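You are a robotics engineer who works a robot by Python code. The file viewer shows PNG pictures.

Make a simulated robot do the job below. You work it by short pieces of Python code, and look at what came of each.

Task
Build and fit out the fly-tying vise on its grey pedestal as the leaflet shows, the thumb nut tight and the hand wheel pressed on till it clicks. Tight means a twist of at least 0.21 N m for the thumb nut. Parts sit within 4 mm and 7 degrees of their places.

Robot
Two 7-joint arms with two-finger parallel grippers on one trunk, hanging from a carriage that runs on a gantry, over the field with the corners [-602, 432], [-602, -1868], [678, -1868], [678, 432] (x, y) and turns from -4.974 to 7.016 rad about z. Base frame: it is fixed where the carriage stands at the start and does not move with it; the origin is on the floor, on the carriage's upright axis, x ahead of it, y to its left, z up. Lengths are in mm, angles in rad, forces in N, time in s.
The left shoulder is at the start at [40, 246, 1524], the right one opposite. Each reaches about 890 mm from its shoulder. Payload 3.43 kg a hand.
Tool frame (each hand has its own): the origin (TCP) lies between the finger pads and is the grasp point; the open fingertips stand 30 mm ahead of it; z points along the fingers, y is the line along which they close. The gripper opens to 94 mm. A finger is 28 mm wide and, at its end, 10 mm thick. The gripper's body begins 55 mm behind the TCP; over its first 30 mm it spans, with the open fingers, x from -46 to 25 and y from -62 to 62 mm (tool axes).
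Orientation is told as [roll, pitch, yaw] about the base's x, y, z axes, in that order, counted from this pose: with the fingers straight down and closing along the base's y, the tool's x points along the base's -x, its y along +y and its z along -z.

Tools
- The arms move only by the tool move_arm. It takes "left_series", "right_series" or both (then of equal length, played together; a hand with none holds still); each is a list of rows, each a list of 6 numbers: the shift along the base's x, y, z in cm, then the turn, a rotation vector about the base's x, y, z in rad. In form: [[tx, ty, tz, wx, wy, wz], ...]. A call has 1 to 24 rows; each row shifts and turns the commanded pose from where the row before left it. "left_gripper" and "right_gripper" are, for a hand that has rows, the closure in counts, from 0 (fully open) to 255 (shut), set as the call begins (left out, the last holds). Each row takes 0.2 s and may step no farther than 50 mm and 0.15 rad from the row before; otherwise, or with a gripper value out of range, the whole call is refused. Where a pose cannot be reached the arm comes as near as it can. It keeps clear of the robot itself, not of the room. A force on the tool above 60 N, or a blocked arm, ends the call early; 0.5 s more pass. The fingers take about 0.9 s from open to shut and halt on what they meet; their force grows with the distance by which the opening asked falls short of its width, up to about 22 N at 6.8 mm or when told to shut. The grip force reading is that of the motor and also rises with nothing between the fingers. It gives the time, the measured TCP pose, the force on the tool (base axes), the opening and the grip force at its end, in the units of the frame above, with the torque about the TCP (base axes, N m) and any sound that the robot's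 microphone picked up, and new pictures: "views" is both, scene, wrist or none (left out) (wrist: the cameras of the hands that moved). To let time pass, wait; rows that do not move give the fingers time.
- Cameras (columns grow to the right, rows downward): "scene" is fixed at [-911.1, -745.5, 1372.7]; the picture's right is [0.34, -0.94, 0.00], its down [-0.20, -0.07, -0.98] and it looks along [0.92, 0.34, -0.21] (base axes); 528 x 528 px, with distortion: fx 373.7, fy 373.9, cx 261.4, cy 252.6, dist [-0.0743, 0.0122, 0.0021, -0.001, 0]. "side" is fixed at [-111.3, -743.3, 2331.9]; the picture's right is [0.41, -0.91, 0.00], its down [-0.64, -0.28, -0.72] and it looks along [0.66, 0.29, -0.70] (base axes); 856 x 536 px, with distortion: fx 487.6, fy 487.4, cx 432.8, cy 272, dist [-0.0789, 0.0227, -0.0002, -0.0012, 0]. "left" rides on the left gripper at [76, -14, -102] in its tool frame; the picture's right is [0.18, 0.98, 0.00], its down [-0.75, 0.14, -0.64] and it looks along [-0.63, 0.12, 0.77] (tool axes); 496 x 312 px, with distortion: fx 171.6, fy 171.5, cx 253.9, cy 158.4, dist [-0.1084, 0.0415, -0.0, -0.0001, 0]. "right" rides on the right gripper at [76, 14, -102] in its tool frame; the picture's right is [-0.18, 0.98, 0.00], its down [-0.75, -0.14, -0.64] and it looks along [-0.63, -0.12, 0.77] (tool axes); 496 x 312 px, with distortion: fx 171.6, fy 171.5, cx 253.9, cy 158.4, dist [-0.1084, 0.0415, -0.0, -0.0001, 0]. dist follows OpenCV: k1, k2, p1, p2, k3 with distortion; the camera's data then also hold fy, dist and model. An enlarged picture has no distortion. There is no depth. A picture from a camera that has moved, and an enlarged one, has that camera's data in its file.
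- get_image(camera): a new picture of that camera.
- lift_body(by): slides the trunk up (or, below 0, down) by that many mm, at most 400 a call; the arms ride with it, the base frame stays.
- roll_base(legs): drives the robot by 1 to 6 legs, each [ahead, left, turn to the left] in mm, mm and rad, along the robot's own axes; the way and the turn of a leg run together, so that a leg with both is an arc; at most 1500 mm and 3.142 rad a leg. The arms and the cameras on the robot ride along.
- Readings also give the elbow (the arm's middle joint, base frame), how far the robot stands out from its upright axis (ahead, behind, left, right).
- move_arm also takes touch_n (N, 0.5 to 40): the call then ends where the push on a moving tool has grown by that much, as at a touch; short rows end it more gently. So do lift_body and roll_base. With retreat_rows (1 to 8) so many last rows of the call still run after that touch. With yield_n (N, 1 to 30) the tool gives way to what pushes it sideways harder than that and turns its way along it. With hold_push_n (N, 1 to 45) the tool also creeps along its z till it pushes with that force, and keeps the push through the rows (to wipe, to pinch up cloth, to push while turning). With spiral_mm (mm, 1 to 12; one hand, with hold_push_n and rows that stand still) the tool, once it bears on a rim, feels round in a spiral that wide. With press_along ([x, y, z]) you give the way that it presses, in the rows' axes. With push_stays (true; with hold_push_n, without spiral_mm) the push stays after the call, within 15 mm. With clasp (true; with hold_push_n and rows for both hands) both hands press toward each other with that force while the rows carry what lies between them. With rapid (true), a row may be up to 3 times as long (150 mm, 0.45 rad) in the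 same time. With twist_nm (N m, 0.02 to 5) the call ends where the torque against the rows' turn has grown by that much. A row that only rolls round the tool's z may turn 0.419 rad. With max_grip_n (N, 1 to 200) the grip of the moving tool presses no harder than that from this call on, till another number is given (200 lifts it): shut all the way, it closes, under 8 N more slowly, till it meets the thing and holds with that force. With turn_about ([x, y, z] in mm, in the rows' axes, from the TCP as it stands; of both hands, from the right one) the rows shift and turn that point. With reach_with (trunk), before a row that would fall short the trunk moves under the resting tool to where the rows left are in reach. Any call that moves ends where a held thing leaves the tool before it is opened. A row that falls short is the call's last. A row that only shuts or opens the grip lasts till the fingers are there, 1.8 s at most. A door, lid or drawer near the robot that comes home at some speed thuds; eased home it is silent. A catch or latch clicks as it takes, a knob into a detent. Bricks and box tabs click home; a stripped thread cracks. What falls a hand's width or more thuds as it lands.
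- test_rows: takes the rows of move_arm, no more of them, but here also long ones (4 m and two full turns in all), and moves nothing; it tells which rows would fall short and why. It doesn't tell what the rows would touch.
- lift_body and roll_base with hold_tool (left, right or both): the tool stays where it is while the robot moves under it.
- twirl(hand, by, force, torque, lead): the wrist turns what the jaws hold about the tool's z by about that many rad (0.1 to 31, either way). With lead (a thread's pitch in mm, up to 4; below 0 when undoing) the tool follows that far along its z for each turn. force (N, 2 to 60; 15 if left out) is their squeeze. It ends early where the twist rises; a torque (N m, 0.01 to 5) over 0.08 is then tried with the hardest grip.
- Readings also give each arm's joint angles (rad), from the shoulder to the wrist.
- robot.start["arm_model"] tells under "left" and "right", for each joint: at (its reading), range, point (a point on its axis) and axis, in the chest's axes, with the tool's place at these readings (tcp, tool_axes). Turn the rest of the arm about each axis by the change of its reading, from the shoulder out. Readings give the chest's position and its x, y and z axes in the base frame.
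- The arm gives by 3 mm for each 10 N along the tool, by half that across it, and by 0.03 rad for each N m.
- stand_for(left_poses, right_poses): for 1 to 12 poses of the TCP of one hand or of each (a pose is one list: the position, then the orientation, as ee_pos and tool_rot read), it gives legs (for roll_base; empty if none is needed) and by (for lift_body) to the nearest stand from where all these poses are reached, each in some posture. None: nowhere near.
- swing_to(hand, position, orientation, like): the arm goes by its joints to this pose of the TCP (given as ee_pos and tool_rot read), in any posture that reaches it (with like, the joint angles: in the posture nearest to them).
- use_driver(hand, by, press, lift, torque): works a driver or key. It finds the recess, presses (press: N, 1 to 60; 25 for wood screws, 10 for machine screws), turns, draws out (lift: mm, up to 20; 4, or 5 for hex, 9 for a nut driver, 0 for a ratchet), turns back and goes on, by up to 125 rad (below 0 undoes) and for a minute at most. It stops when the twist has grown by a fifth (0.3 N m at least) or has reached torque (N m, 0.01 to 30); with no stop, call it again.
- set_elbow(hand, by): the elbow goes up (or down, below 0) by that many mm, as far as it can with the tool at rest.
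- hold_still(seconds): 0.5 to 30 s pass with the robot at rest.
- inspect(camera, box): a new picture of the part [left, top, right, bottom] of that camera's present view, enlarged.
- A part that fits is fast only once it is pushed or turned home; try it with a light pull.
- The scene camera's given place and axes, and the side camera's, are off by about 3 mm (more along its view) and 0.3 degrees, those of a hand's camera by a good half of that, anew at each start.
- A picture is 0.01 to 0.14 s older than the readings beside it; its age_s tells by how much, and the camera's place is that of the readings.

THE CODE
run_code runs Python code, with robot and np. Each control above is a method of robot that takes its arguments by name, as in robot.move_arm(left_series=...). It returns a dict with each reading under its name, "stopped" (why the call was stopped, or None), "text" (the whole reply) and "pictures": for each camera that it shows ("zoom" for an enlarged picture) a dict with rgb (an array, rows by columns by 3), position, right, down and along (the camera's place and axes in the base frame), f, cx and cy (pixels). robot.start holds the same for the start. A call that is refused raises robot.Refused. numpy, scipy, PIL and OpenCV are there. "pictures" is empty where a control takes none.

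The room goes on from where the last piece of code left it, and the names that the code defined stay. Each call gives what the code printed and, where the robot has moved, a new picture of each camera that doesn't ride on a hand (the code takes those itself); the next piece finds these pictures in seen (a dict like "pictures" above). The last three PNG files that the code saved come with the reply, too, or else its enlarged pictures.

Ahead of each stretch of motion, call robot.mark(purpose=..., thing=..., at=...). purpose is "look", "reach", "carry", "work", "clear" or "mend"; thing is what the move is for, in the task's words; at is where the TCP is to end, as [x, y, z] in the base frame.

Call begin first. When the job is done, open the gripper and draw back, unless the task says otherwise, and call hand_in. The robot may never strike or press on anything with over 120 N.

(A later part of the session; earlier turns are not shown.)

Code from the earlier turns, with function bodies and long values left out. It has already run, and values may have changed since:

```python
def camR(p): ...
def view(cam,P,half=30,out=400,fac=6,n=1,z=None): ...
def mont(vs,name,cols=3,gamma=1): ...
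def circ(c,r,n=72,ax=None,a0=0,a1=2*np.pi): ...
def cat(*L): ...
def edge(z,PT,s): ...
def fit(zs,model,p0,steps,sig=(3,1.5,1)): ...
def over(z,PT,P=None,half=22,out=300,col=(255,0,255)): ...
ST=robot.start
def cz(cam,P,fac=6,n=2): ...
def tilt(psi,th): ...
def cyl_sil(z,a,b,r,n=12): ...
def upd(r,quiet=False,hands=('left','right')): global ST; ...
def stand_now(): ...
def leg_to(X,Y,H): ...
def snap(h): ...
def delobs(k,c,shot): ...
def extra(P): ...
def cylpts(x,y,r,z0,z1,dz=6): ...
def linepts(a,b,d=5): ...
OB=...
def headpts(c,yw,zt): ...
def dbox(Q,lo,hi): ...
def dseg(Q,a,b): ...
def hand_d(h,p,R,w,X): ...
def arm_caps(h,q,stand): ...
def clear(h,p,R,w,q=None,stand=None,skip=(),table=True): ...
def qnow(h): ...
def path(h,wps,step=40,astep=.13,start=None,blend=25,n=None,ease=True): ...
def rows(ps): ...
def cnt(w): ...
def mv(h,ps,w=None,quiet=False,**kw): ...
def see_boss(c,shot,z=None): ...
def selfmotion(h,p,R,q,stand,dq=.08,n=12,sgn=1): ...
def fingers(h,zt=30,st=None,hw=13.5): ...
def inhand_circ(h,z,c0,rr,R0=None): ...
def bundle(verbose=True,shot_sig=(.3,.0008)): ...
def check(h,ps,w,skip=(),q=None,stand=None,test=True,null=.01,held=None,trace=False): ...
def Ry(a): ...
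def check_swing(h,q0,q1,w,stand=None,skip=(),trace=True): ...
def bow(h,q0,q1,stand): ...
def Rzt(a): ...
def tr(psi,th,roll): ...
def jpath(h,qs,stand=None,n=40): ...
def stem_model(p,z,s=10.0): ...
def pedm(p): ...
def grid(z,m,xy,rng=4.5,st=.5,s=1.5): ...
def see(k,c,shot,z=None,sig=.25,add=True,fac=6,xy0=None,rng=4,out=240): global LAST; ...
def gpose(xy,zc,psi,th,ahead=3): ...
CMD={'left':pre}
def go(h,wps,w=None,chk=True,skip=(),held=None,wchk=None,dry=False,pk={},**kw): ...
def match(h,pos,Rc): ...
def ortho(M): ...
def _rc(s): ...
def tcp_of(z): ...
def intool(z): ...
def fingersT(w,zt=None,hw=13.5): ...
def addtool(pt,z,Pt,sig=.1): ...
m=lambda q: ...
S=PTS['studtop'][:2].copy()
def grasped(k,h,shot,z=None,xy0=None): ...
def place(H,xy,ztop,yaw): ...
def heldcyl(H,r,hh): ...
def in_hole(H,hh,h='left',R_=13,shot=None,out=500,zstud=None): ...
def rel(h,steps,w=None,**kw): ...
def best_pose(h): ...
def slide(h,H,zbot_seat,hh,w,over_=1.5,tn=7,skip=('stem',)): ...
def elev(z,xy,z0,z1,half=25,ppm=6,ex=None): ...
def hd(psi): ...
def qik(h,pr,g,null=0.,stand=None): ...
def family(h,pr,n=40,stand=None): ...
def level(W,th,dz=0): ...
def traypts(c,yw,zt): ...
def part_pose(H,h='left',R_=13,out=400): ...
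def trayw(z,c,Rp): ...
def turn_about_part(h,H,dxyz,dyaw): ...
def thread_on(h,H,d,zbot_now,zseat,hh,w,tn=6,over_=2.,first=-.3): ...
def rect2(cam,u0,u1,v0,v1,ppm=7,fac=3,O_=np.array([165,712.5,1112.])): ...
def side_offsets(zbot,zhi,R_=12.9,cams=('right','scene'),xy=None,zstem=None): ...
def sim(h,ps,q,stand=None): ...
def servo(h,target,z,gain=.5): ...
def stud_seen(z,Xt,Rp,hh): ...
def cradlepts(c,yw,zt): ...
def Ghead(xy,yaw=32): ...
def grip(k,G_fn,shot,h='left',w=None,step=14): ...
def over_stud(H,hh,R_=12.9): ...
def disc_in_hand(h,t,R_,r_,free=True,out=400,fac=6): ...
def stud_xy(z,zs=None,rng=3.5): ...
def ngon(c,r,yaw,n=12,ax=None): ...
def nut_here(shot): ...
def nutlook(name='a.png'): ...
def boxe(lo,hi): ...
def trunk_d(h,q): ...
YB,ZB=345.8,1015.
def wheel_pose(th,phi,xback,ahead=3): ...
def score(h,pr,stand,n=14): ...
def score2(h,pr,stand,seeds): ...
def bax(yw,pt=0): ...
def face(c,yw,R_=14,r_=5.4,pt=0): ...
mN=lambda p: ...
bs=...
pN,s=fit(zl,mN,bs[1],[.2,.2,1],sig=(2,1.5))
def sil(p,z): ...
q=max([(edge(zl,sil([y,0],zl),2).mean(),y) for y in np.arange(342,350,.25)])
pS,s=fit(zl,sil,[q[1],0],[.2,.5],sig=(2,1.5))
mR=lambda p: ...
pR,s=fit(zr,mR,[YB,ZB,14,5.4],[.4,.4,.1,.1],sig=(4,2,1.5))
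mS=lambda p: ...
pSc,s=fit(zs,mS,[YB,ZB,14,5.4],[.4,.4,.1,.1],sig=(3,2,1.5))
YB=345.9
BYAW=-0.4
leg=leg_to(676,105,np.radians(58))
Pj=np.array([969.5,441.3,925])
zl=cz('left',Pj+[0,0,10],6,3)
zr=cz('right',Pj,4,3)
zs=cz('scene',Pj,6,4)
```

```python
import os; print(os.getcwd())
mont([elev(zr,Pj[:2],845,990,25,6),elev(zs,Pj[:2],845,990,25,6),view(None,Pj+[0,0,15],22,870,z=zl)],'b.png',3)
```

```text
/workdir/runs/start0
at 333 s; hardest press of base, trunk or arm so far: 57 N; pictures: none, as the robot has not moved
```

View /workdir/runs/start0/b.png

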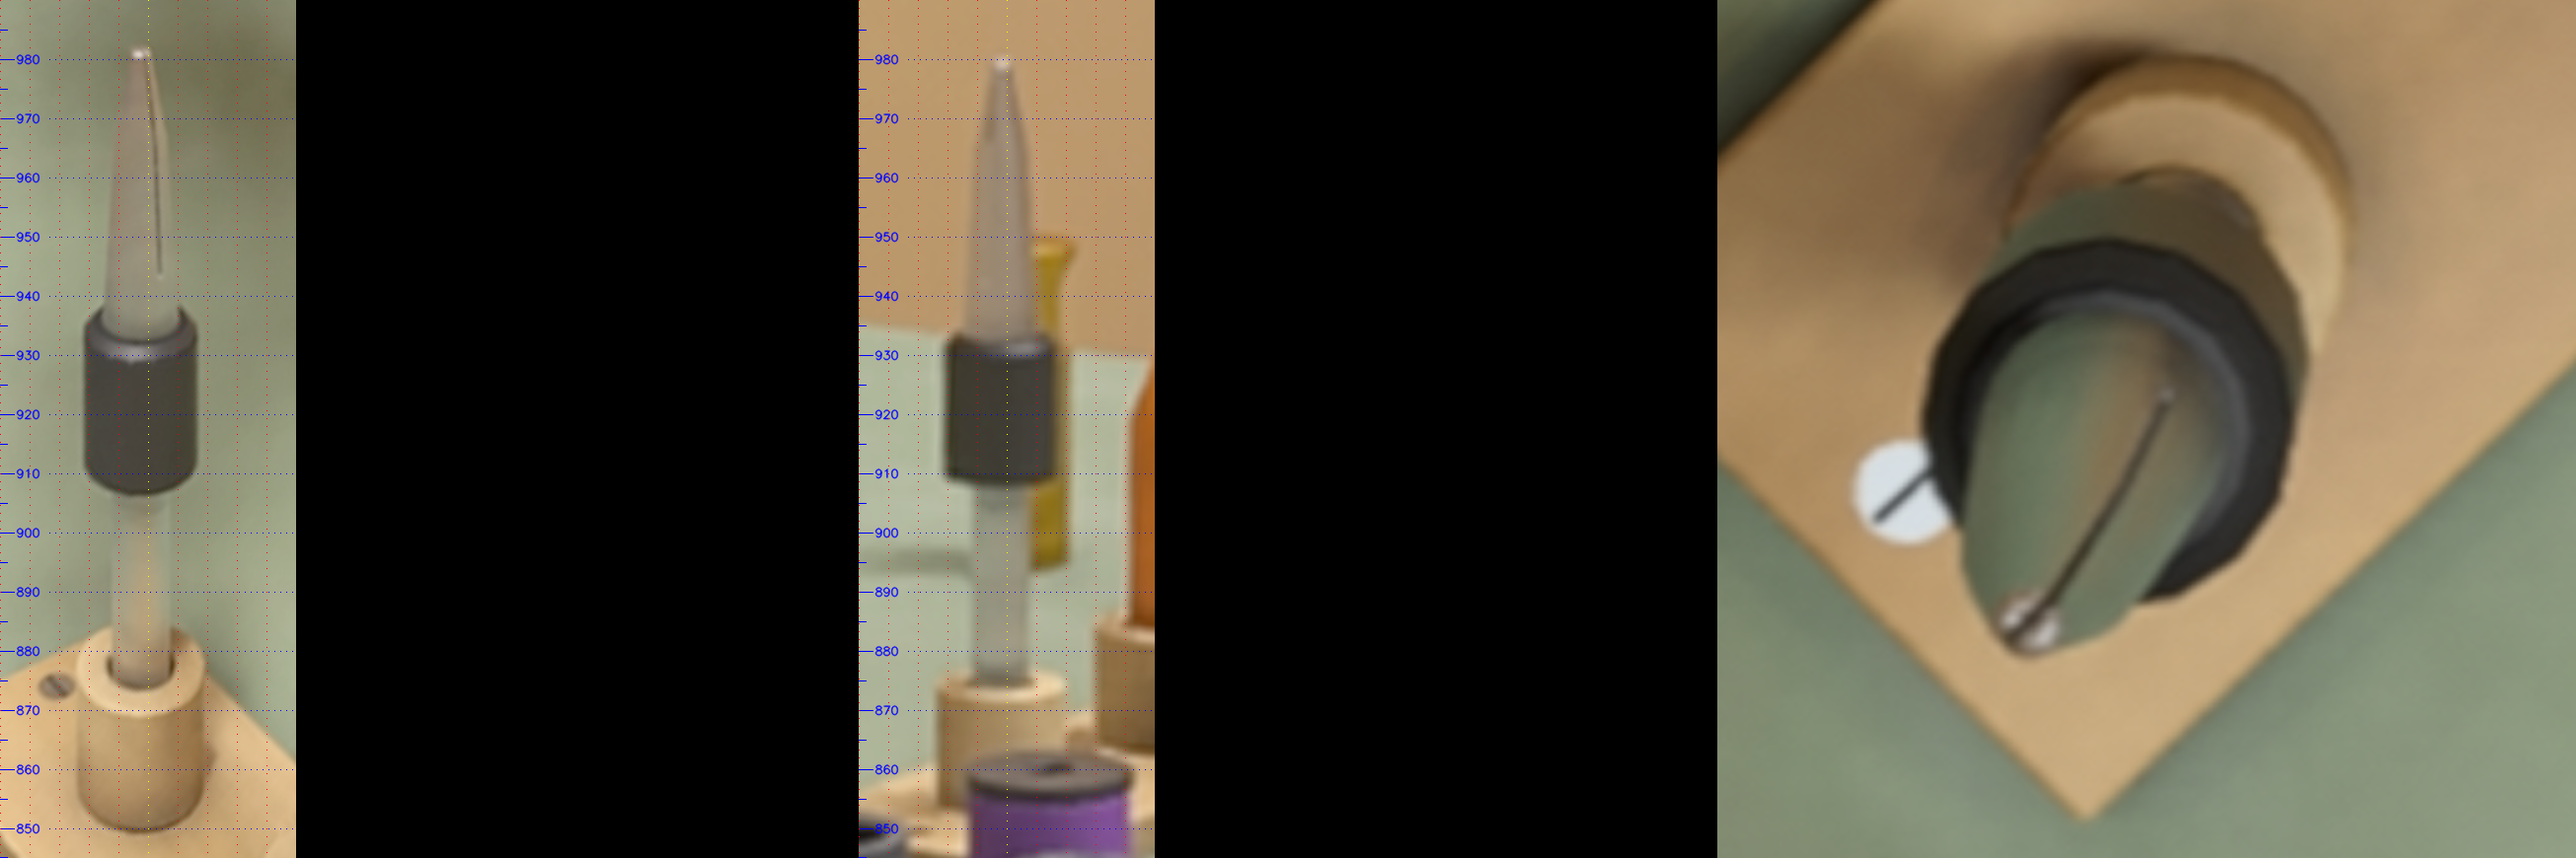

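```python
JX=np.array([967.6,441.2]); Rj=tilt(0,0)
OB['jaw']=np.vstack([cylpts(*JX,9.5,909,933),cylpts(*JX,5,933,980),cylpts(*JX,5,875,909)])
ps=go('left',[((*JX,1035),tilt(6,0)),((*JX,985),Rj),((*JX,945),Rj)],dry=True,wchk=40)
q=sim('left',ps,qnow('left'))[0]; print(q,trunk_d('left',q))
# carry
Ri=tilt(BYAW,90); JH=np.vstack([cylpts(0,0,5,36,92),cylpts(0,0,9.5,12,36)])
ins0=np.array([681-92-12,YB,ZB])
W=[((*JX,990),Rj),((930,430,1130),tilt(0,15)),((760,380,1170),tilt(0,55)),((590,350,1120),tilt(0,85)),(ins0+[-15,0,25],Ri),(ins0,Ri)]
ps2=path('left',W,start=ps[-1]); q2=check('left',ps2,19,skip=('jaw',),q=q,test=False,null=0,held=JH,trace=True)
```

```text
rows 8 ik err 0.0 margin 0.12 J2min -0.22 q [ 1.48 -0.22 -2.14  1.17 -1.03  0.12 -1.16] elbow [ 723.  485. 1355.]
  clear: ['finger-jaw 11@7', 'body-jaw 20@8', 'finger-orange 40@8', 'finger-rack 43@8', 'finger-purple 53@8', 'body-orange 61@8', 'finger-red 168@3.5']
  test: every row is in reach
[ 1.48 -0.22 -2.14  1.17 -1.03  0.12 -1.16] 58.75008536027032
    0 [ 1.48 -0.22 -2.14  1.17 -1.03  0.12 -1.16] [ 723.  485. 1355.] 0.0
    2 [ 1.59 -0.14 -2.05  1.35 -1.08  0.11 -1.09] [ 707.  507. 1394.] 0.0
    4 [ 1.71  0.05 -1.93  1.68 -1.07  0.02 -0.98] [ 656.  543. 1439.] 0.0
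    6 [ 1.79  0.27 -1.85  2.01 -1.01 -0.12 -0.89] [ 588.  572. 1465.] 0.0
    8 [ 1.75  0.55 -1.87  2.36 -0.85 -0.42 -0.94] [ 495.  594. 1447.] 0.0
    10 [ 1.59  0.94 -1.91  2.51 -0.53 -0.63 -1.37] [ 365.  580. 1396.] 86.5
    12 [ 1.24  1.49 -2.11  2.51  0.07 -0.38 -2.28] [ 208.  466. 1370.] 203.2
    14 [ 1.03  1.69 -2.32  2.51  0.34  0.16 -2.68] [ 169.  407. 1392.] 103.8
    16 [ 0.93  1.63 -2.5   2.4   0.6   0.6  -2.74] [ 174.  416. 1382.] 0.0
    18 [ 0.74  1.27 -2.53  2.08  1.06  0.67 -2.57] [ 230.  470. 1297.] 0.0
rows 19 ik err 203.2 margin 0.00 J2min -0.20 q [ 0.7   1.21 -2.5   2.03  1.11  0.64 -2.54] elbow [ 242.  474. 1280.]
  clear: ['held-rack 3@0', 'held-head 15@19', 'held-stack 23@19', 'held-nut 26@18.5', 'held-stem 31@19', 'finger-orange 37@0', 'held-orange 41@0']
at 333 s; hardest press of base, trunk or arm so far: 57 N; pictures: scene, side
```

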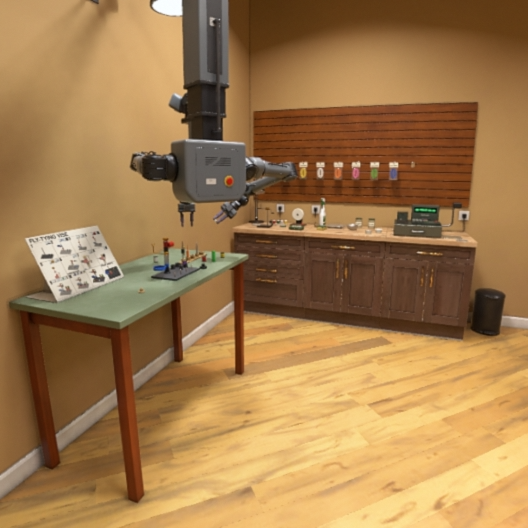

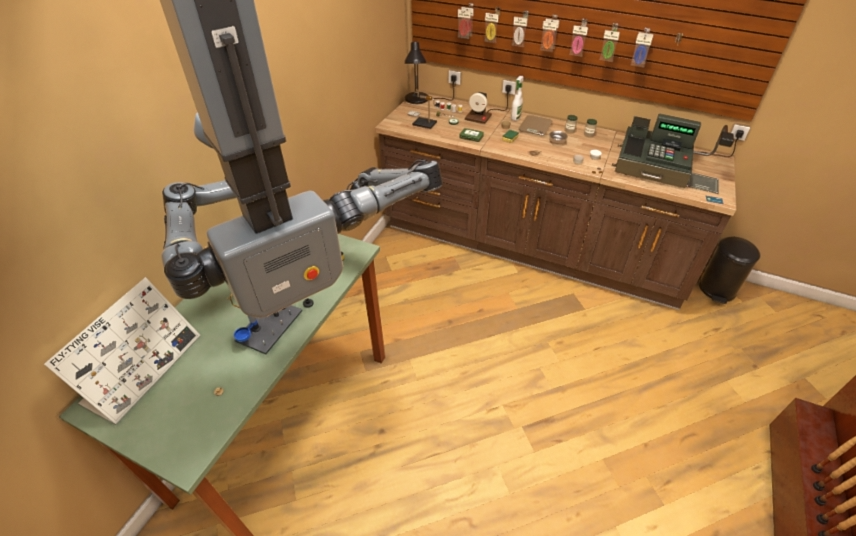

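```python
for W in([((*JX,990),Rj),((965,435,1075),tilt(0,25)),((900,425,1120),tilt(0,60)),((760,405,1115),tilt(0,85)),((610,375,1085),Ri),(ins0+[-10,5,25],Ri),(ins0,Ri)],
         [((*JX,990),Rj),((965,440,1075),tilt(0,25)),((900,445,1120),tilt(0,60)),((760,440,1105),tilt(0,85)),((600,410,1075),Ri),(ins0+[-10,10,20],Ri),(ins0,Ri)]):
    ps2=path('left',W,start=ps[-1]); q2=check('left',ps2,19,skip=('jaw','rack'),q=q,test=False,null=0,held=JH,trace=True)
    ps3=path('left',[(ins0+[68,0,0],Ri)],start=ps2[-1]); check('left',ps3,19,skip=('jaw','rack'),q=q2,test=False,null=0)
```

```text
0 [ 1.48 -0.22 -2.14  1.17 -1.03  0.12 -1.16] [ 723.  485. 1355.] 0.0
    2 [ 1.59 -0.11 -2.04  1.39 -1.04  0.07 -1.09] [ 700.  512. 1394.] 0.0
    4 [ 1.65  0.09 -1.97  1.69 -0.89 -0.14 -1.04] [ 644.  553. 1417.] 0.0
    6 [ 1.65  0.3  -1.96  1.95 -0.69 -0.36 -1.1 ] [ 580.  581. 1416.] 0.0
    8 [ 1.58  0.52 -2.01  2.14 -0.35 -0.55 -1.37] [ 507.  596. 1390.] 0.0
    10 [ 1.43  0.74 -2.1   2.27  0.14 -0.56 -1.86] [ 428.  590. 1347.] 0.0
    12 [ 1.2   0.99 -2.23  2.36  0.58 -0.25 -2.34] [ 336.  555. 1309.] 0.0
    14 [ 1.06  1.17 -2.35  2.36  0.74  0.13 -2.52] [ 274.  516. 1309.] 0.0
    16 [ 1.    1.34 -2.46  2.33  0.77  0.42 -2.59] [ 227.  480. 1330.] 0.0
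    18 [ 0.88  1.38 -2.54  2.21  0.9   0.64 -2.6 ] [ 214.  465. 1329.] 0.0
    20 [ 0.7   1.21 -2.5   2.03  1.11  0.64 -2.54] [ 242.  474. 1280.] 0.0
rows 20 ik err 0.0 margin 0.03 J2min -0.20 q [ 0.7   1.21 -2.5   2.03  1.11  0.64 -2.54] elbow [ 242.  474. 1280.]
  clear: ['held-nut 11@18', 'held-head 15@20', 'held-stem 20@18', 'held-stack 20@18.5', 'body-nut 24@14', 'body-stem 26@13.5', 'held-orange 31@3.5']
rows 3 ik err 0.0 margin 0.06 J2min 1.08 q [ 0.73  1.08 -2.44  2.07  1.06  0.47 -2.58] elbow [ 276.  491. 1253.]
  clear: ['finger-head 5@3', 'finger-nut 9@3', 'finger-stack 10@3', 'finger-stem 17@3', 'finger-cradle 41@3', 'body-tray 61@3', 'finger-tray 91@0.5']
    0 [ 1.48 -0.22 -2.14  1.17 -1.03  0.12 -1.16] [ 723.  485. 1355.] 0.0
    2 [ 1.59 -0.11 -2.04  1.39 -1.04  0.07 -1.09] [ 699.  513. 1395.] 0.0
    4 [ 1.65  0.1  -1.97  1.7  -0.89 -0.14 -1.04] [ 641.  554. 1417.] 0.0
    6 [ 1.65  0.32 -1.96  1.94 -0.67 -0.35 -1.13] [ 572.  583. 1415.] 0.0
    8 [ 1.57  0.56 -2.01  2.13 -0.32 -0.51 -1.42] [ 493.  597. 1389.] 0.0
    10 [ 1.42  0.79 -2.1   2.25  0.16 -0.48 -1.89] [ 409.  587. 1348.] 0.0
    12 [ 1.21  1.04 -2.22  2.3   0.56 -0.14 -2.29] [ 321.  549. 1316.] 0.0
    14 [ 1.09  1.22 -2.33  2.28  0.71  0.21 -2.43] [ 264.  512. 1319.] 0.0
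    16 [ 1.03  1.38 -2.42  2.25  0.75  0.48 -2.48] [ 221.  476. 1338.] 0.0
    18 [ 0.88  1.38 -2.51  2.15  0.91  0.66 -2.53] [ 214.  465. 1330.] 0.0
    20 [ 0.7   1.21 -2.5   2.03  1.1   0.64 -2.54] [ 242.  474. 1280.] 0.0
rows 20 ik err 0.0 margin 0.05 J2min -0.20 q [ 0.7   1.21 -2.5   2.03  1.1   0.64 -2.54] elbow [ 242.  474. 1280.]
  clear: ['held-nut 11@18', 'held-head 15@20', 'held-stack 17@18.5', 'held-stem 21@18', 'body-nut 28@13.5', 'finger-nut 29@15.5', 'held-orange 31@3.5']
rows 3 ik err 0.0 margin 0.07 J2min 1.08 q [ 0.73  1.08 -2.44  2.07  1.05  0.47 -2.58] elbow [ 276.  490. 1253.]
  clear: ['finger-head 5@3', 'finger-nut 9@3', 'finger-stack 10@3', 'finger-stem 17@3', 'finger-cradle 41@3', 'body-tray 61@3', 'finger-tray 91@0.5']
at 333 s; hardest press of base, trunk or arm so far: 57 N; pictures: none, as the robot has not moved
```

```python
r=go('left',[((*JX,1040),tilt(6,0)),((*JX,985),Rj)],w=38)
def jawm(p,z,zc=(909,931.5)):
    x,y=p[:2]; return cat(circ([x,y,zc[1]],9.5,24,a0=-1.4,a1=1.4),circ([x,y,zc[0]],9.5,24,a0=-1.2,a1=1.2),cyl_sil(z,[x,y,zc[0]],[x,y,zc[1]],9.5,16),cyl_sil(z,[x,y,878],[x,y,893],4.85,10))
def jawlook():
    zl=cz('left',[*JX,925],3,3); p=grid(zl,lambda q:jawm(q,zl),JX,4,.5,2); p,s=fit(zl,jawm,p,[.2,.2],sig=(2,1.5))
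    pc,Rc=tcp_of(zl); t=Rc.T@(np.array([*p,909])-pc); print('jaw',p,'score %.2f'%s,'collar face in tool',t,'tilt mrad',Rc[:2,2]*1000)
    zr=cz('right',[*JX,935],4,2)
    mont([over(zl,jawm(p,zl),P=[*JX,930],half=36,out=600),elev(zr,JX,880,1000,35,5)],'a.png',2,.8); return p,t,zl
pj,tj,zl=jawlook()
```

```text
rows 7 ik err 0.0 margin 0.12 J2min -0.19 q [ 1.56 -0.19 -2.08  1.26 -1.08  0.13 -1.12] elbow [ 717.  495. 1381.]
  clear: ['finger-jaw 15@6', 'finger-orange 48@7', 'body-jaw 60@7', 'finger-rack 82@7', 'finger-purple 86@7', 'body-orange 98@7', 'finger-silver 171@3.5']
  test: every row is in reach
t=334.7 stopped=None
  left [965.8 440.7 983.6] rpy [-0.002, -0.002, 3.139] F [0.4, 0.5, -1.2] T [0.05, -0.02, 0.0] open 38.4 grip 0.1 
     q [ 1.59 -0.2  -2.13  1.29 -1.03  0.17 -1.09] elbow [718.8, 496.1, 1388.8]
  text: left joints allow a turn about the tool's z of: [2.269, -4.363] | hardest press of base, trunk or arm so far: 57 N | stops so far: 1
  off [-1.8 -0.5 -1.4] rot mrad [ 2.    2.   -2.59]
jaw [967.18 441.72] score 0.39 collar face in tool [ 0.7  -0.15 75.69] tilt mrad [ 0.29 -0.64]
at 335 s; hardest press of base, trunk or arm so far: 57 N; pictures: scene, side, a.png
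```

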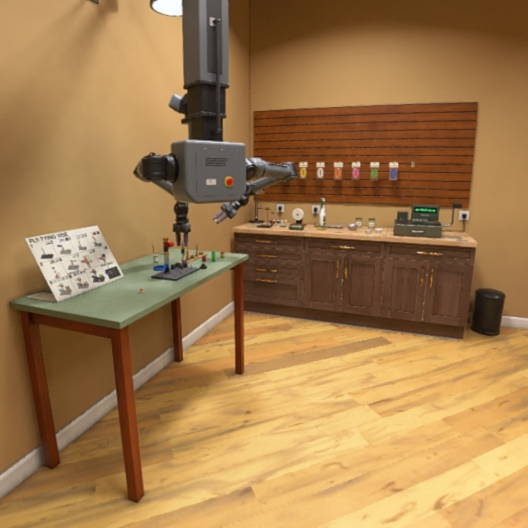

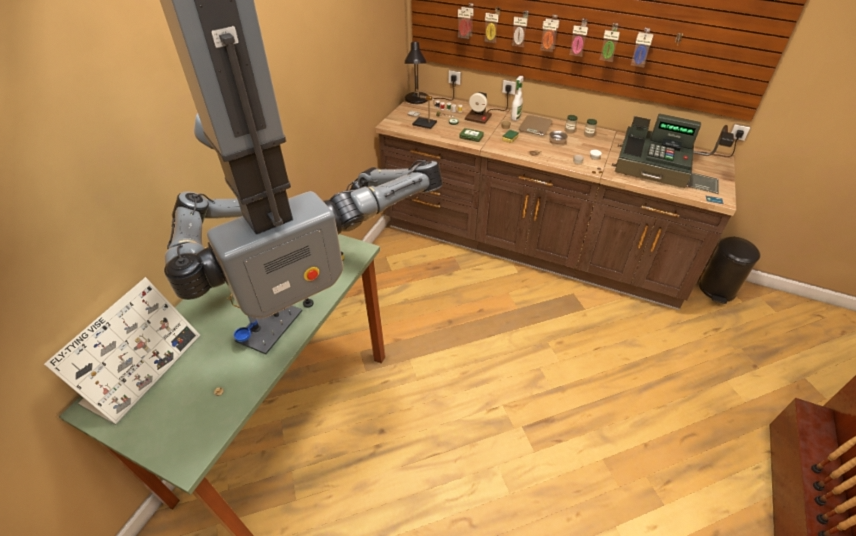

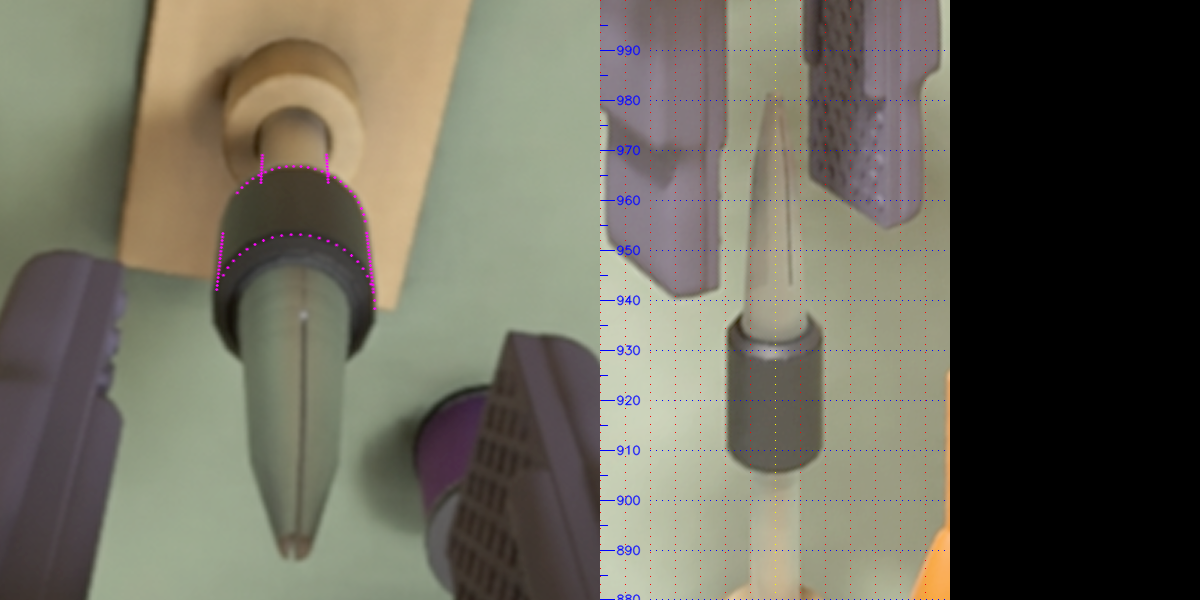

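```python
r=rel('left',[[1,0.1,-10],[0.8,0,-14],[0,0,-10],[0,0,-5]])
pj,tj,zl=jawlook()
```

```text
t=335.9 stopped=None
  left [969.5 441.  946.6] rpy [-0.002, -0.002, 3.139] F [0.2, -0.7, 0.3] T [0.0, -0.01, 0.02] open 38.4 grip 0.1 
     q [ 1.51 -0.23 -2.18  1.2  -0.99  0.15 -1.12] elbow [725.9, 481.6, 1364.3]
  text: left joints allow a turn about the tool's z of: [2.094, -4.538] | hardest press of base, trunk or arm so far: 57 N | stops so far: 1
jaw [965.64 442.73] score 0.41 collar face in tool [-1.55 -1.02 37.73] tilt mrad [-0.44  0.01]
at 336 s; hardest press of base, trunk or arm so far: 57 N; pictures: scene, side, a.png
```

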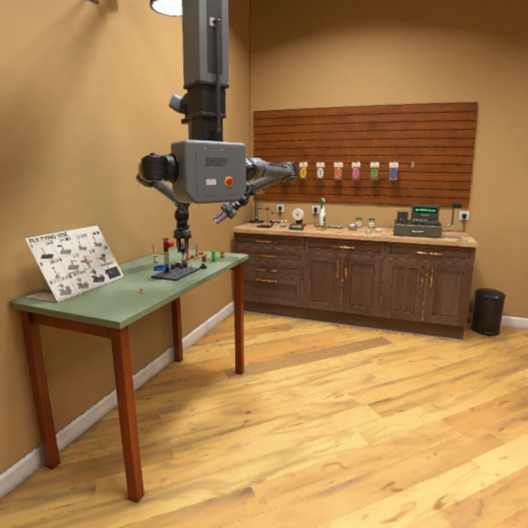

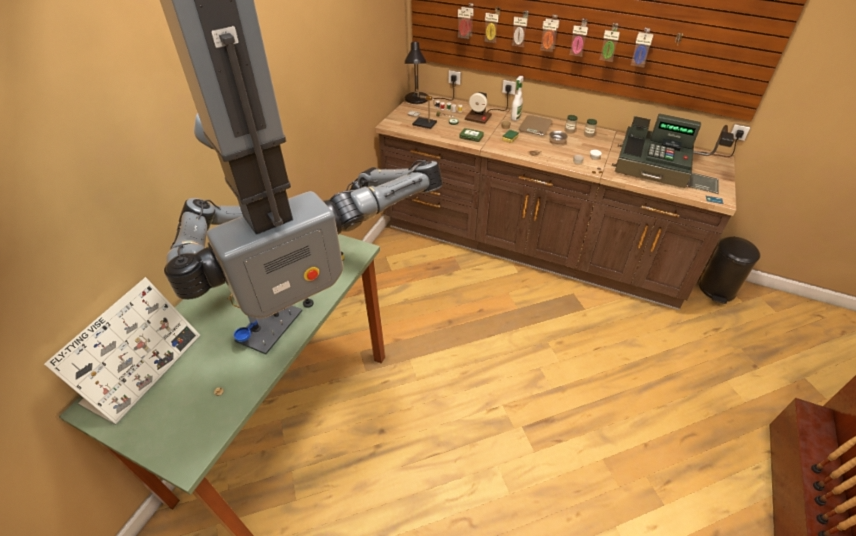

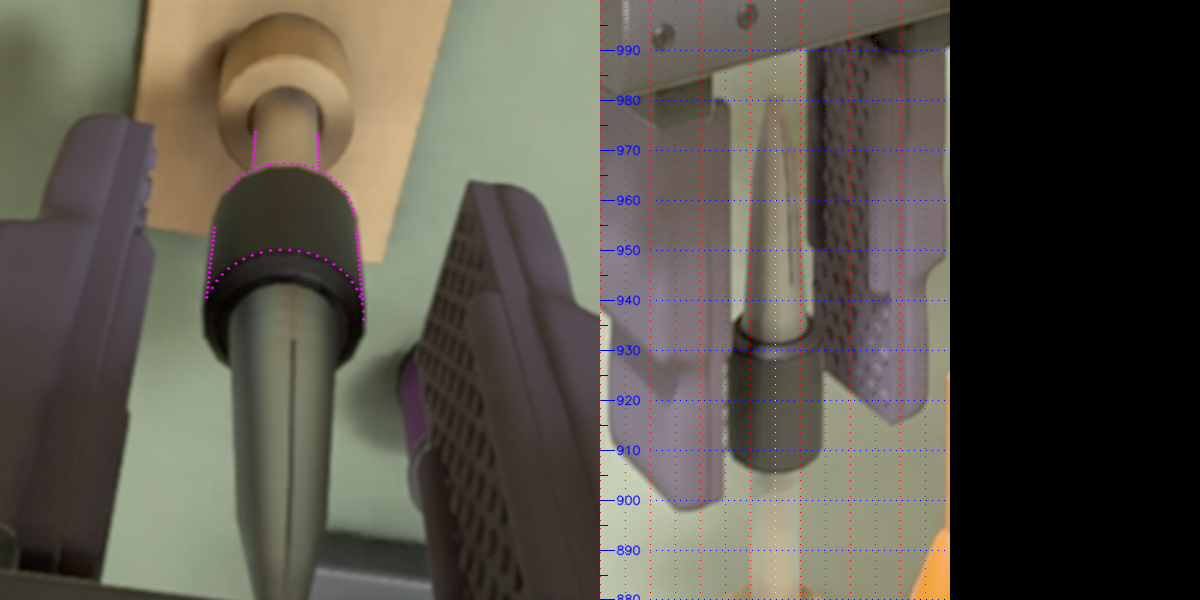

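```python
r=rel('left',[[0,0.7,-1],[0,0,0],[0,0,0],[0,0,0]],0)
pj,tj,zl=jawlook(); ZJ0=zl
```

```text
t=336.8 stopped=None
  left [969.6 440.6 945.1] rpy [-0.002, 0.0, 3.139] F [-0.7, 0.0, 0.3] T [0.0, -0.01, -0.01] open 19.0 grip 21.6 
     q [ 1.51 -0.24 -2.18  1.19 -0.99  0.15 -1.13] elbow [727.5, 484.7, 1358.2]
  text: left joints allow a turn about the tool's z of: [2.094, -4.538] | hardest press of base, trunk or arm so far: 57 N | stops so far: 1
jaw [965.06 439.38] score 0.29 collar face in tool [-2.46  1.37 36.45] tilt mrad [0.56 0.49]
at 337 s; hardest press of base, trunk or arm so far: 57 N; pictures: scene, side, a.png
```

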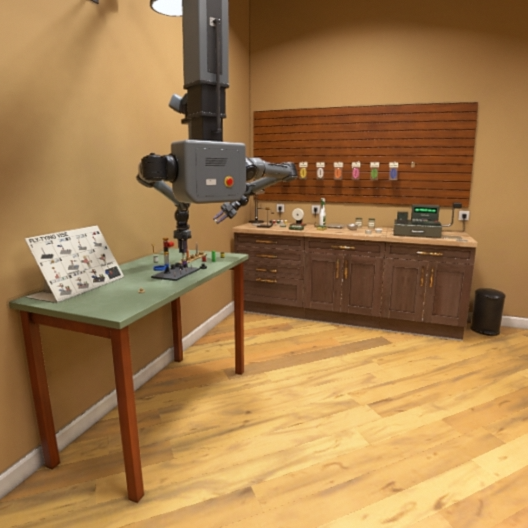

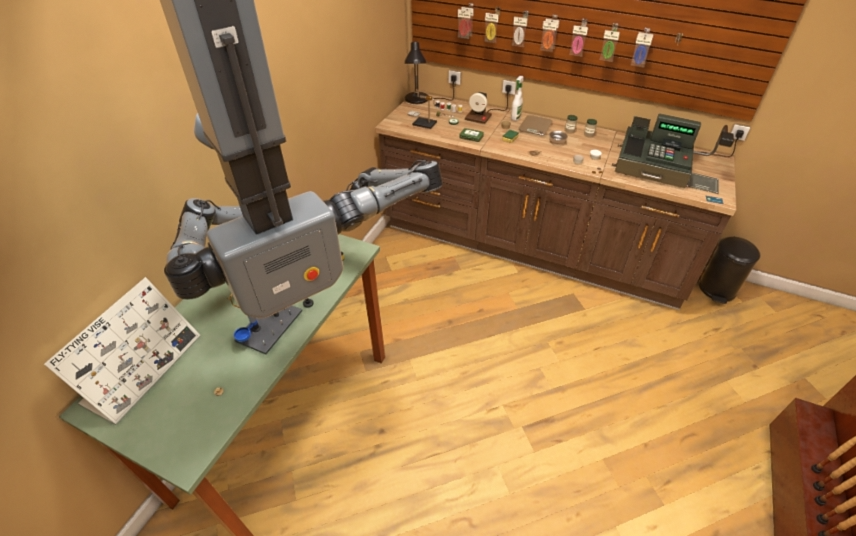

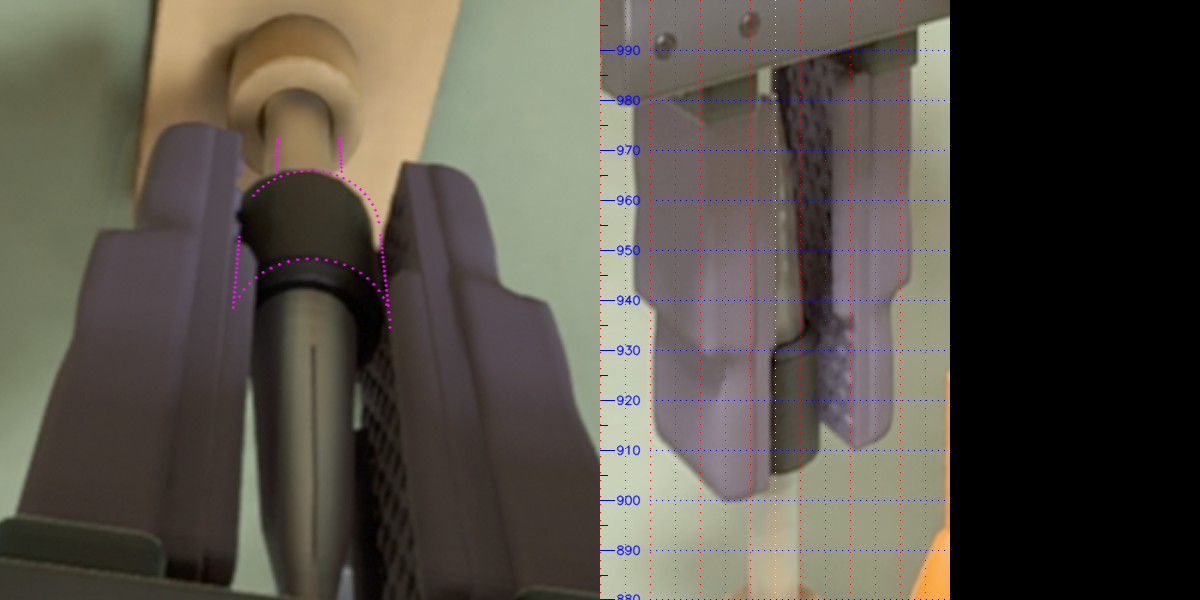

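```python
OB.pop('jaw',None)
p,R=CMD['left']; ins0=np.array([681-92.3-12,YB,ZB])
W=[(p+[0,0,50],Rj),((965,440,1075),tilt(0,25)),((900,445,1125),tilt(0,60)),((760,440,1110),tilt(0,85)),((585,410,1075),Ri),(ins0+[-16,8,14],Ri),(ins0,Ri)]
ps=go('left',W,dry=True,skip=('rack',),held=JH,pk=dict(blend=20))
for a in ps[:4]: print(a[0]-p,a[1][:,2])
```

```text
rows 21 ik err 0.0 margin 0.00 J2min -0.22 q [ 0.73  1.2  -2.54  2.03  1.12  0.64 -2.54] elbow [ 245.  477. 1279.]
  clear: ['held-head 15@21', 'held-nut 19@19', 'held-stack 24@21', 'body-nut 31@14', 'held-stem 31@21', 'held-orange 31@4', 'finger-nut 33@16.5']
  test: every row is in reach
[0. 0. 0.] [ 0.  0. -1.]
[ 0.    0.   21.43] [ 0. -0. -1.]
[-0.53 -0.24 59.47] [ 0.05 -0.   -1.  ]
[-1.81 -0.82 82.93] [ 0.18  0.   -0.98]
at 337 s; hardest press of base, trunk or arm so far: 57 N; pictures: scene, side
```

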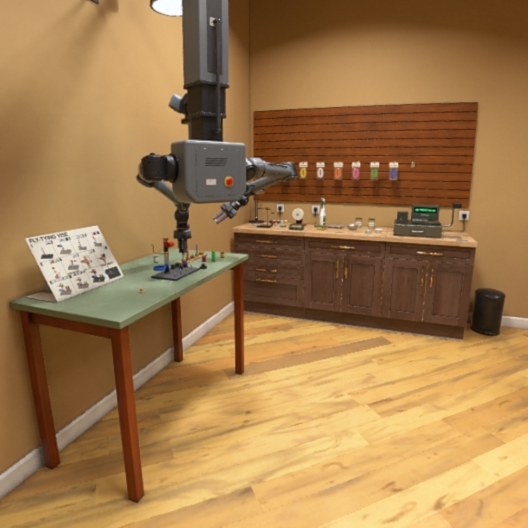

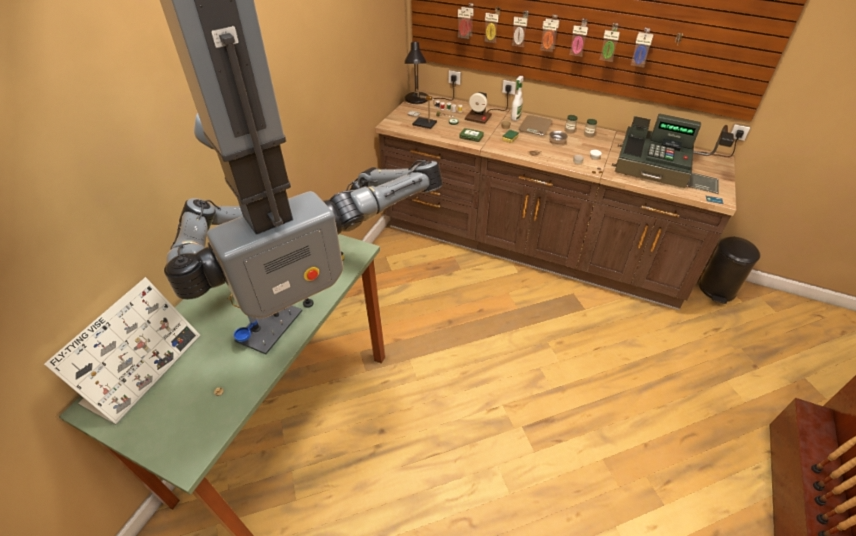

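```python
robot.mark(purpose='carry',thing='jaw',at=[644.7,YB,ZB])
ps=[ps[0],(ps[0][0]+[0,0,8],ps[0][1])]+ps[1:]
r=mv('left',ps); CMD['left']=ps[-1] if not r['stopped'] else best_pose('left')
print(best_pose('left'))
Pm=np.array([672,YB,ZB])
zl=cz('left',Pm,5,3); zs=cz('scene',Pm,6,4); zr=cz('right',Pm,6,3); zd=cz('side',Pm,6,3)
mont([view(None,Pm,35,450,z=zl),view(None,Pm,45,450,z=zs),view(None,Pm,45,450,z=zr),view(None,Pm,60,450,z=zd)],'a.png',2,.8)
```

```text
t=341.7 stopped=None
  left [ 575.7  345.8 1014.5] rpy [-1.171, 1.567, 1.963] F [-0.8, -1.0, -0.4] T [0.03, 0.02, 0.04] open 19.0 grip 22.0 
     q [ 0.45  1.29 -2.16  2.05  0.94  0.69 -2.6 ] elbow [217.5, 447.5, 1289.9]
  text: left joints allow a turn about the tool's z of: [0.349, -5.585] | hardest press of base, trunk or arm so far: 57 N | stops so far: 1
(array([ 576.15,  346.74, 1015.12]), array([[ 0.  , -0.01,  1.  ],
       [-0.  , -1.  , -0.01],
       [ 1.  , -0.  , -0.  ]]))
at 342 s; hardest press of base, trunk or arm so far: 57 N; pictures: scene, side, a.png
```

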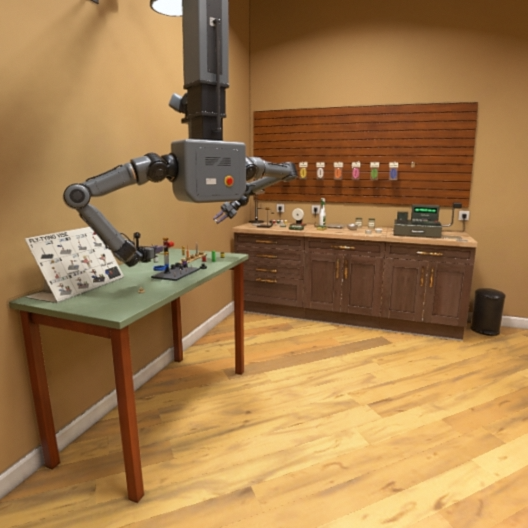

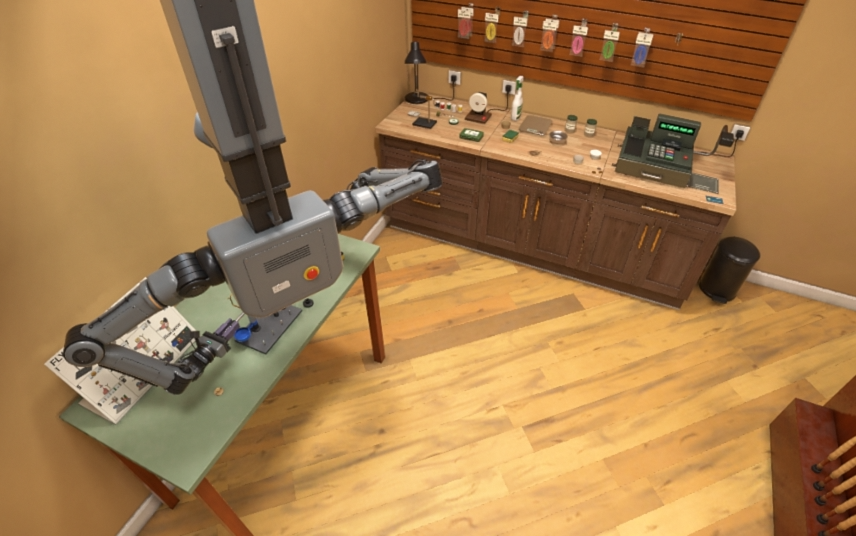

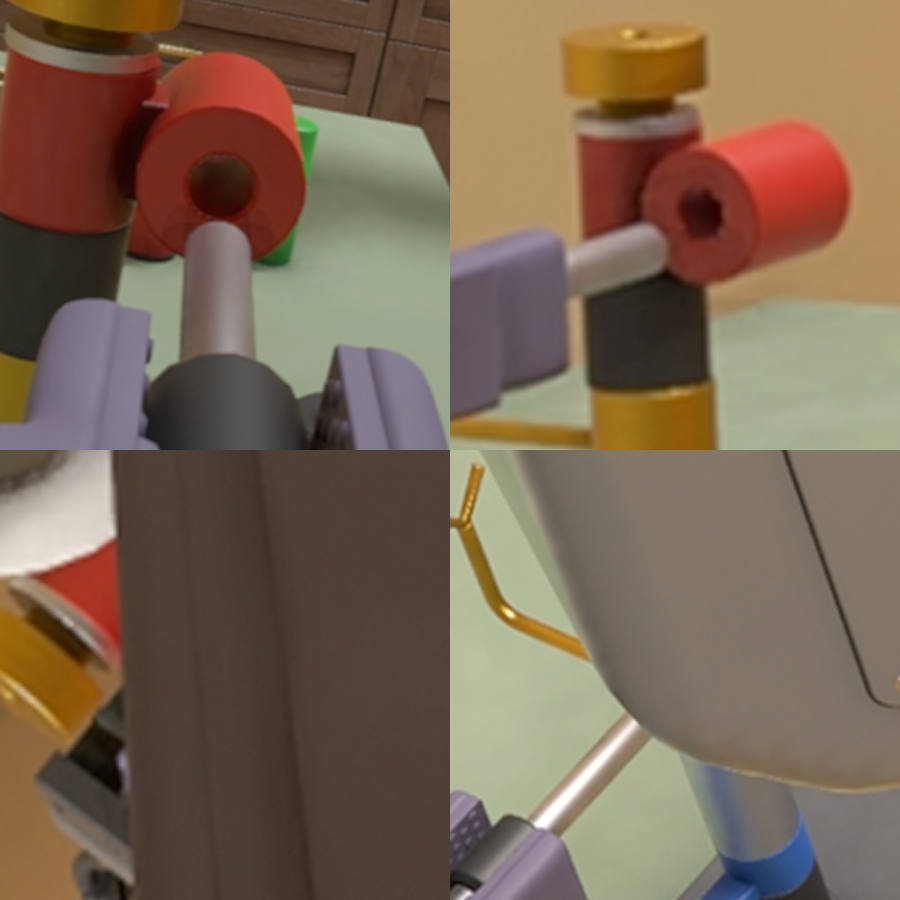

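```python
def anchor(z,model,P,rng=3,s0=3):
    """shift the camera sideways so that the fixed model fits"""
    a=np.array(P,float)-z['position']; a/=np.linalg.norm(a); e1=np.cross(camR(z)[1],a); e1/=np.linalg.norm(e1); e2=np.cross(a,e1)
    m=lambda p:(model[0]+p[0]*e1+p[1]*e2,model[1]); p=grid(z,m,[0,0],rng,.5,s0); p,s=fit(z,m,p,[.2,.2],sig=(s0,1.5))
    w=dict(z); w['position']=z['position']-p[0]*e1-p[1]*e2; print('  anchor',z['cam'],p,'%.2f'%s); return w
FL=np.array([681,YB+.1,ZB]); FR=np.array([715,YB-.1,ZB])
dB,nB,uB=bax(BYAW)
faceL=cat(circ(FL,14,ax=(nB,uB)),circ(FL,5.3,24,ax=(nB,uB)))
zlA=anchor(zl,cat(circ(FL,14,60,ax=(nB,uB),a0=-.9,a1=4.0),cyl_sil(zl,FL,FR,14,10)),FL)
zsA=anchor(zs,cat(circ(FL,14,60,ax=(nB,uB),a0=-2.2,a1=2.8),cyl_sil(zs,FL,FR,14,16),circ(FR,14,20,ax=(nB,uB),a0=-.6,a1=1.6)),FL)
def shaft(p,z):
    a=np.array([625,p[0]+p[2],p[1]+p[3]]); b=np.array([667,p[0],p[1]])
    if z['cam']=='scene': a=a+(b-a)*.3
    return cyl_sil(z,a,b,p[4],24)
p,s=fit([zlA,zsA],shaft,[YB,1013,0,0,4.85],[.4,.4,.4,.4,.1],sig=(4,2.5,1.5)); print('shaft at x=667',p,s)
def endm(e): 
    c=np.array([e[0],p[0],p[1]]); return circ(c,4.6,16,ax=(nB,uB),a0=.5,a1=2.6)
e=max([(edge(zlA,endm([x]),1.5).mean(),x) for x in np.arange(660,678,.25)]); print('end',e)
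mont([over(zlA,cat(shaft(p,zlA),faceL,endm([e[1]])),P=Pm,half=30,out=600),over(zsA,cat(shaft(p,zsA),faceL,circ([e[1],p[0],p[1]],4.8,16,ax=(nB,uB))),P=Pm,half=35,out=600)],'a.png',2,.8)
```

```text
anchor left [-0.6  -2.39] 0.37
  anchor scene [-0.04 -0.07] 0.37
shaft at x=667 [ 345.98 1011.9     0.05   -0.14    4.96] 0.453883218553469
end (np.float64(0.5359530738263287), np.float64(663.5))
at 342 s; hardest press of base, trunk or arm so far: 57 N; pictures: a.png
```

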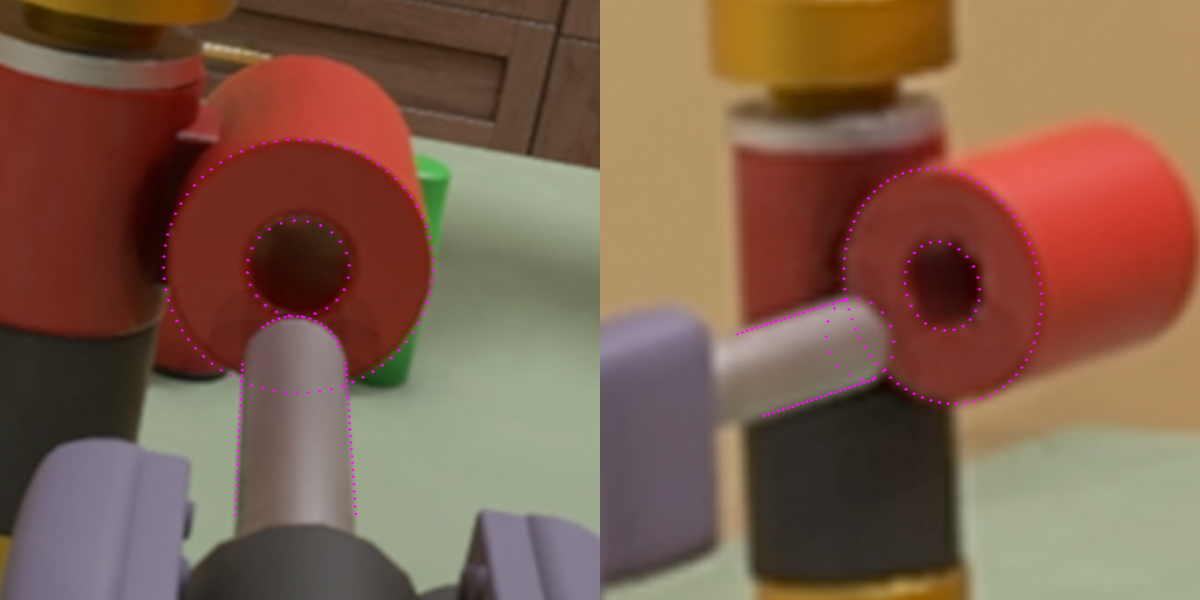

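```python
r=rel('left',[[5,0,2],[5,0,1.1]])
def shaftlook(xe):
    zl=cz('left',Pm,5,3); zs=cz('scene',Pm,6,4)
    zlA=anchor(zl,cat(circ(FL,14,60,ax=(nB,uB),a0=-.7,a1=3.8),cyl_sil(zl,FL,FR,14,10)),FL,rng=4)
    zsA=anchor(zs,cat(circ(FL,14,60,ax=(nB,uB),a0=-2.2,a1=2.8),cyl_sil(zs,FL,FR,14,16),circ(FR,14,20,ax=(nB,uB),a0=-.6,a1=1.6)),FL)
    def sh(p,z):
        a=np.array([xe-40,p[0]+p[2],p[1]+p[3]]); b=np.array([xe-1,p[0],p[1]])
        if z['cam']=='scene': a=a+(b-a)*.3
        return cyl_sil(z,a,b,4.93,24)
    p,s=fit([zlA,zsA],sh,[YB,1015,0,0],[.4,.4,.4,.4],sig=(4,2.5,1.5)); print('shaft end',p,s)
    mont([over(zlA,cat(sh(p,zlA),faceL),P=Pm,half=30,out=600),over(zsA,cat(sh(p,zsA),faceL),P=Pm,half=35,out=600)],'a.png',2,.8); return p
p=shaftlook(676)
```

```text
t=342.6 stopped=None
  left [ 586.7  345.4 1018.6] rpy [-1.058, 1.566, 2.075] F [1.0, -0.7, -1.9] T [-0.01, 0.0, -0.01] open 19.0 grip 22.1 
     q [ 0.46  1.28 -2.16  2.06  0.92  0.66 -2.62] elbow [219.3, 447.9, 1290.3]
  text: left joints allow a turn about the tool's z of: [0.349, -5.585] | hardest press of base, trunk or arm so far: 57 N | stops so far: 1
  anchor left [ 0.31 -2.03] 0.40
  anchor scene [ 0.08 -0.07] 0.37
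shaft end [ 344.78 1014.75    0.3    -0.44] 0.4685519697102985
at 343 s; hardest press of base, trunk or arm so far: 57 N; pictures: scene, side, a.png
```

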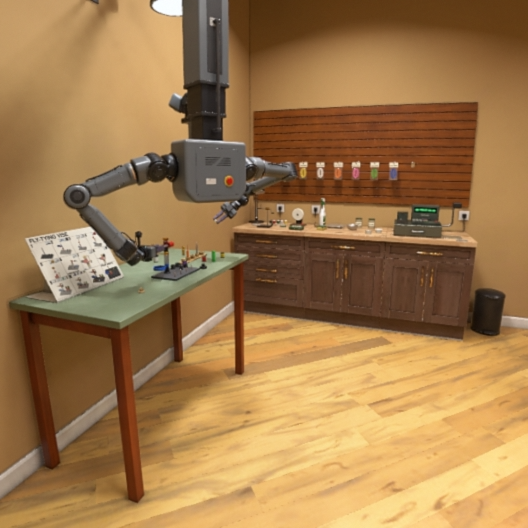

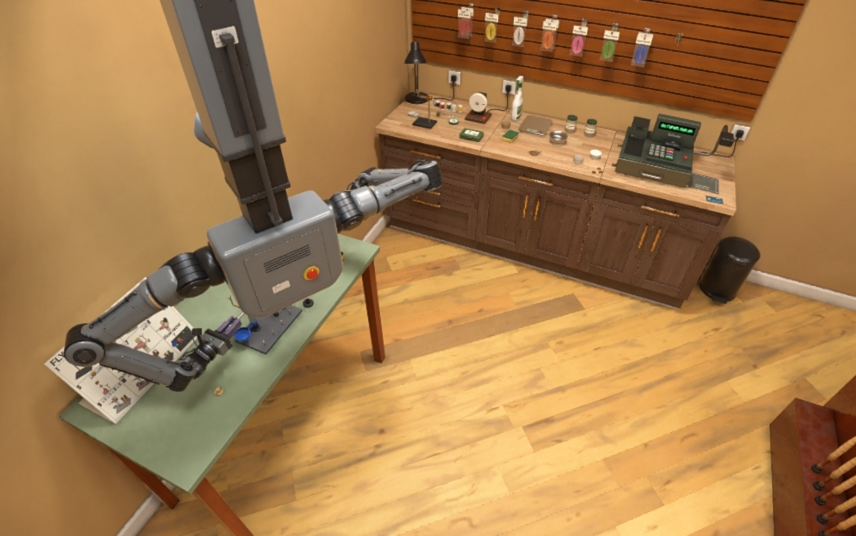

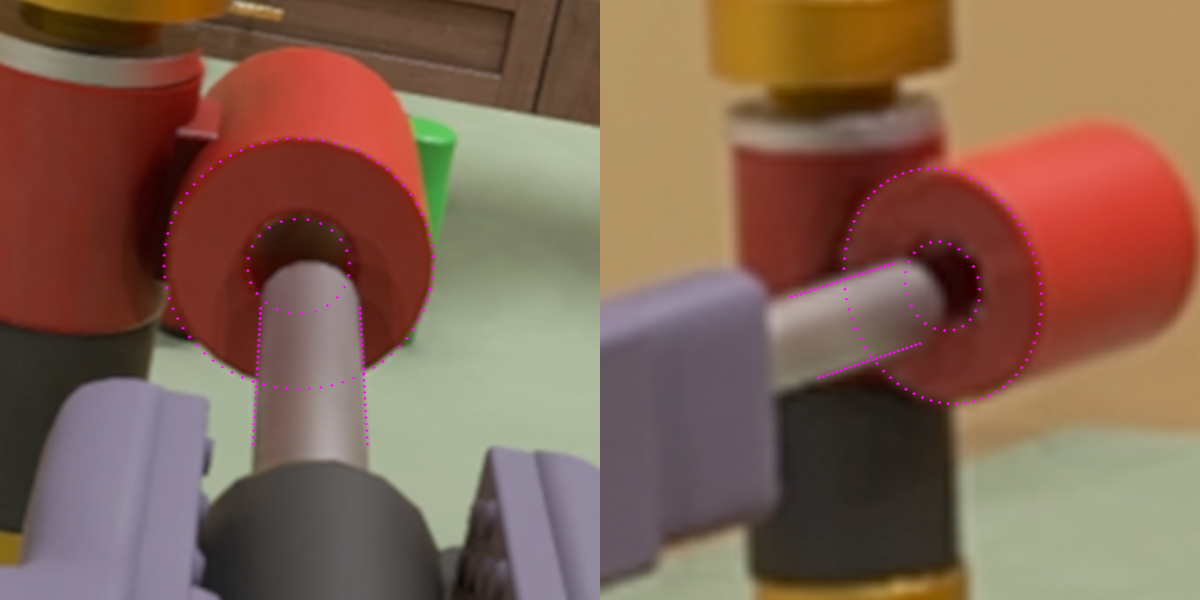

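```python
xs=[1]*8+[2,4,10,10,10,4,2]+[.9]*7
r=rel('left',[[3,1.0,.2],[2,.2,0]]+[[x,x*dB[1],0] for x in xs],touch_n=6)
print(best_pose('left')[0])
zl=cz('left',Pm,4,2); zs=cz('scene',Pm,6,4)
mont([view(None,Pm+[15,0,0],45,600,z=zl),view(None,Pm+[15,0,0],45,600,z=zs)],'a.png',2,.8)
```

```text
t=348.3 stopped=None
  left [ 647.9  346.  1018.8] rpy [-1.466, 1.566, 1.667] F [0.2, -0.8, 0.0] T [0.0, -0.04, -0.02] open 19.0 grip 21.8 
     q [ 0.49  1.18 -2.1   2.1   0.85  0.51 -2.64] elbow [244.5, 462.1, 1259.2]
  text: left joints allow a turn about the tool's z of: [0.349, -5.585] | hardest press of base, trunk or arm so far: 57 N | stops so far: 1
[ 646.1   346.94 1018.95]
at 348 s; hardest press of base, trunk or arm so far: 57 N; pictures: scene, side, a.png
```

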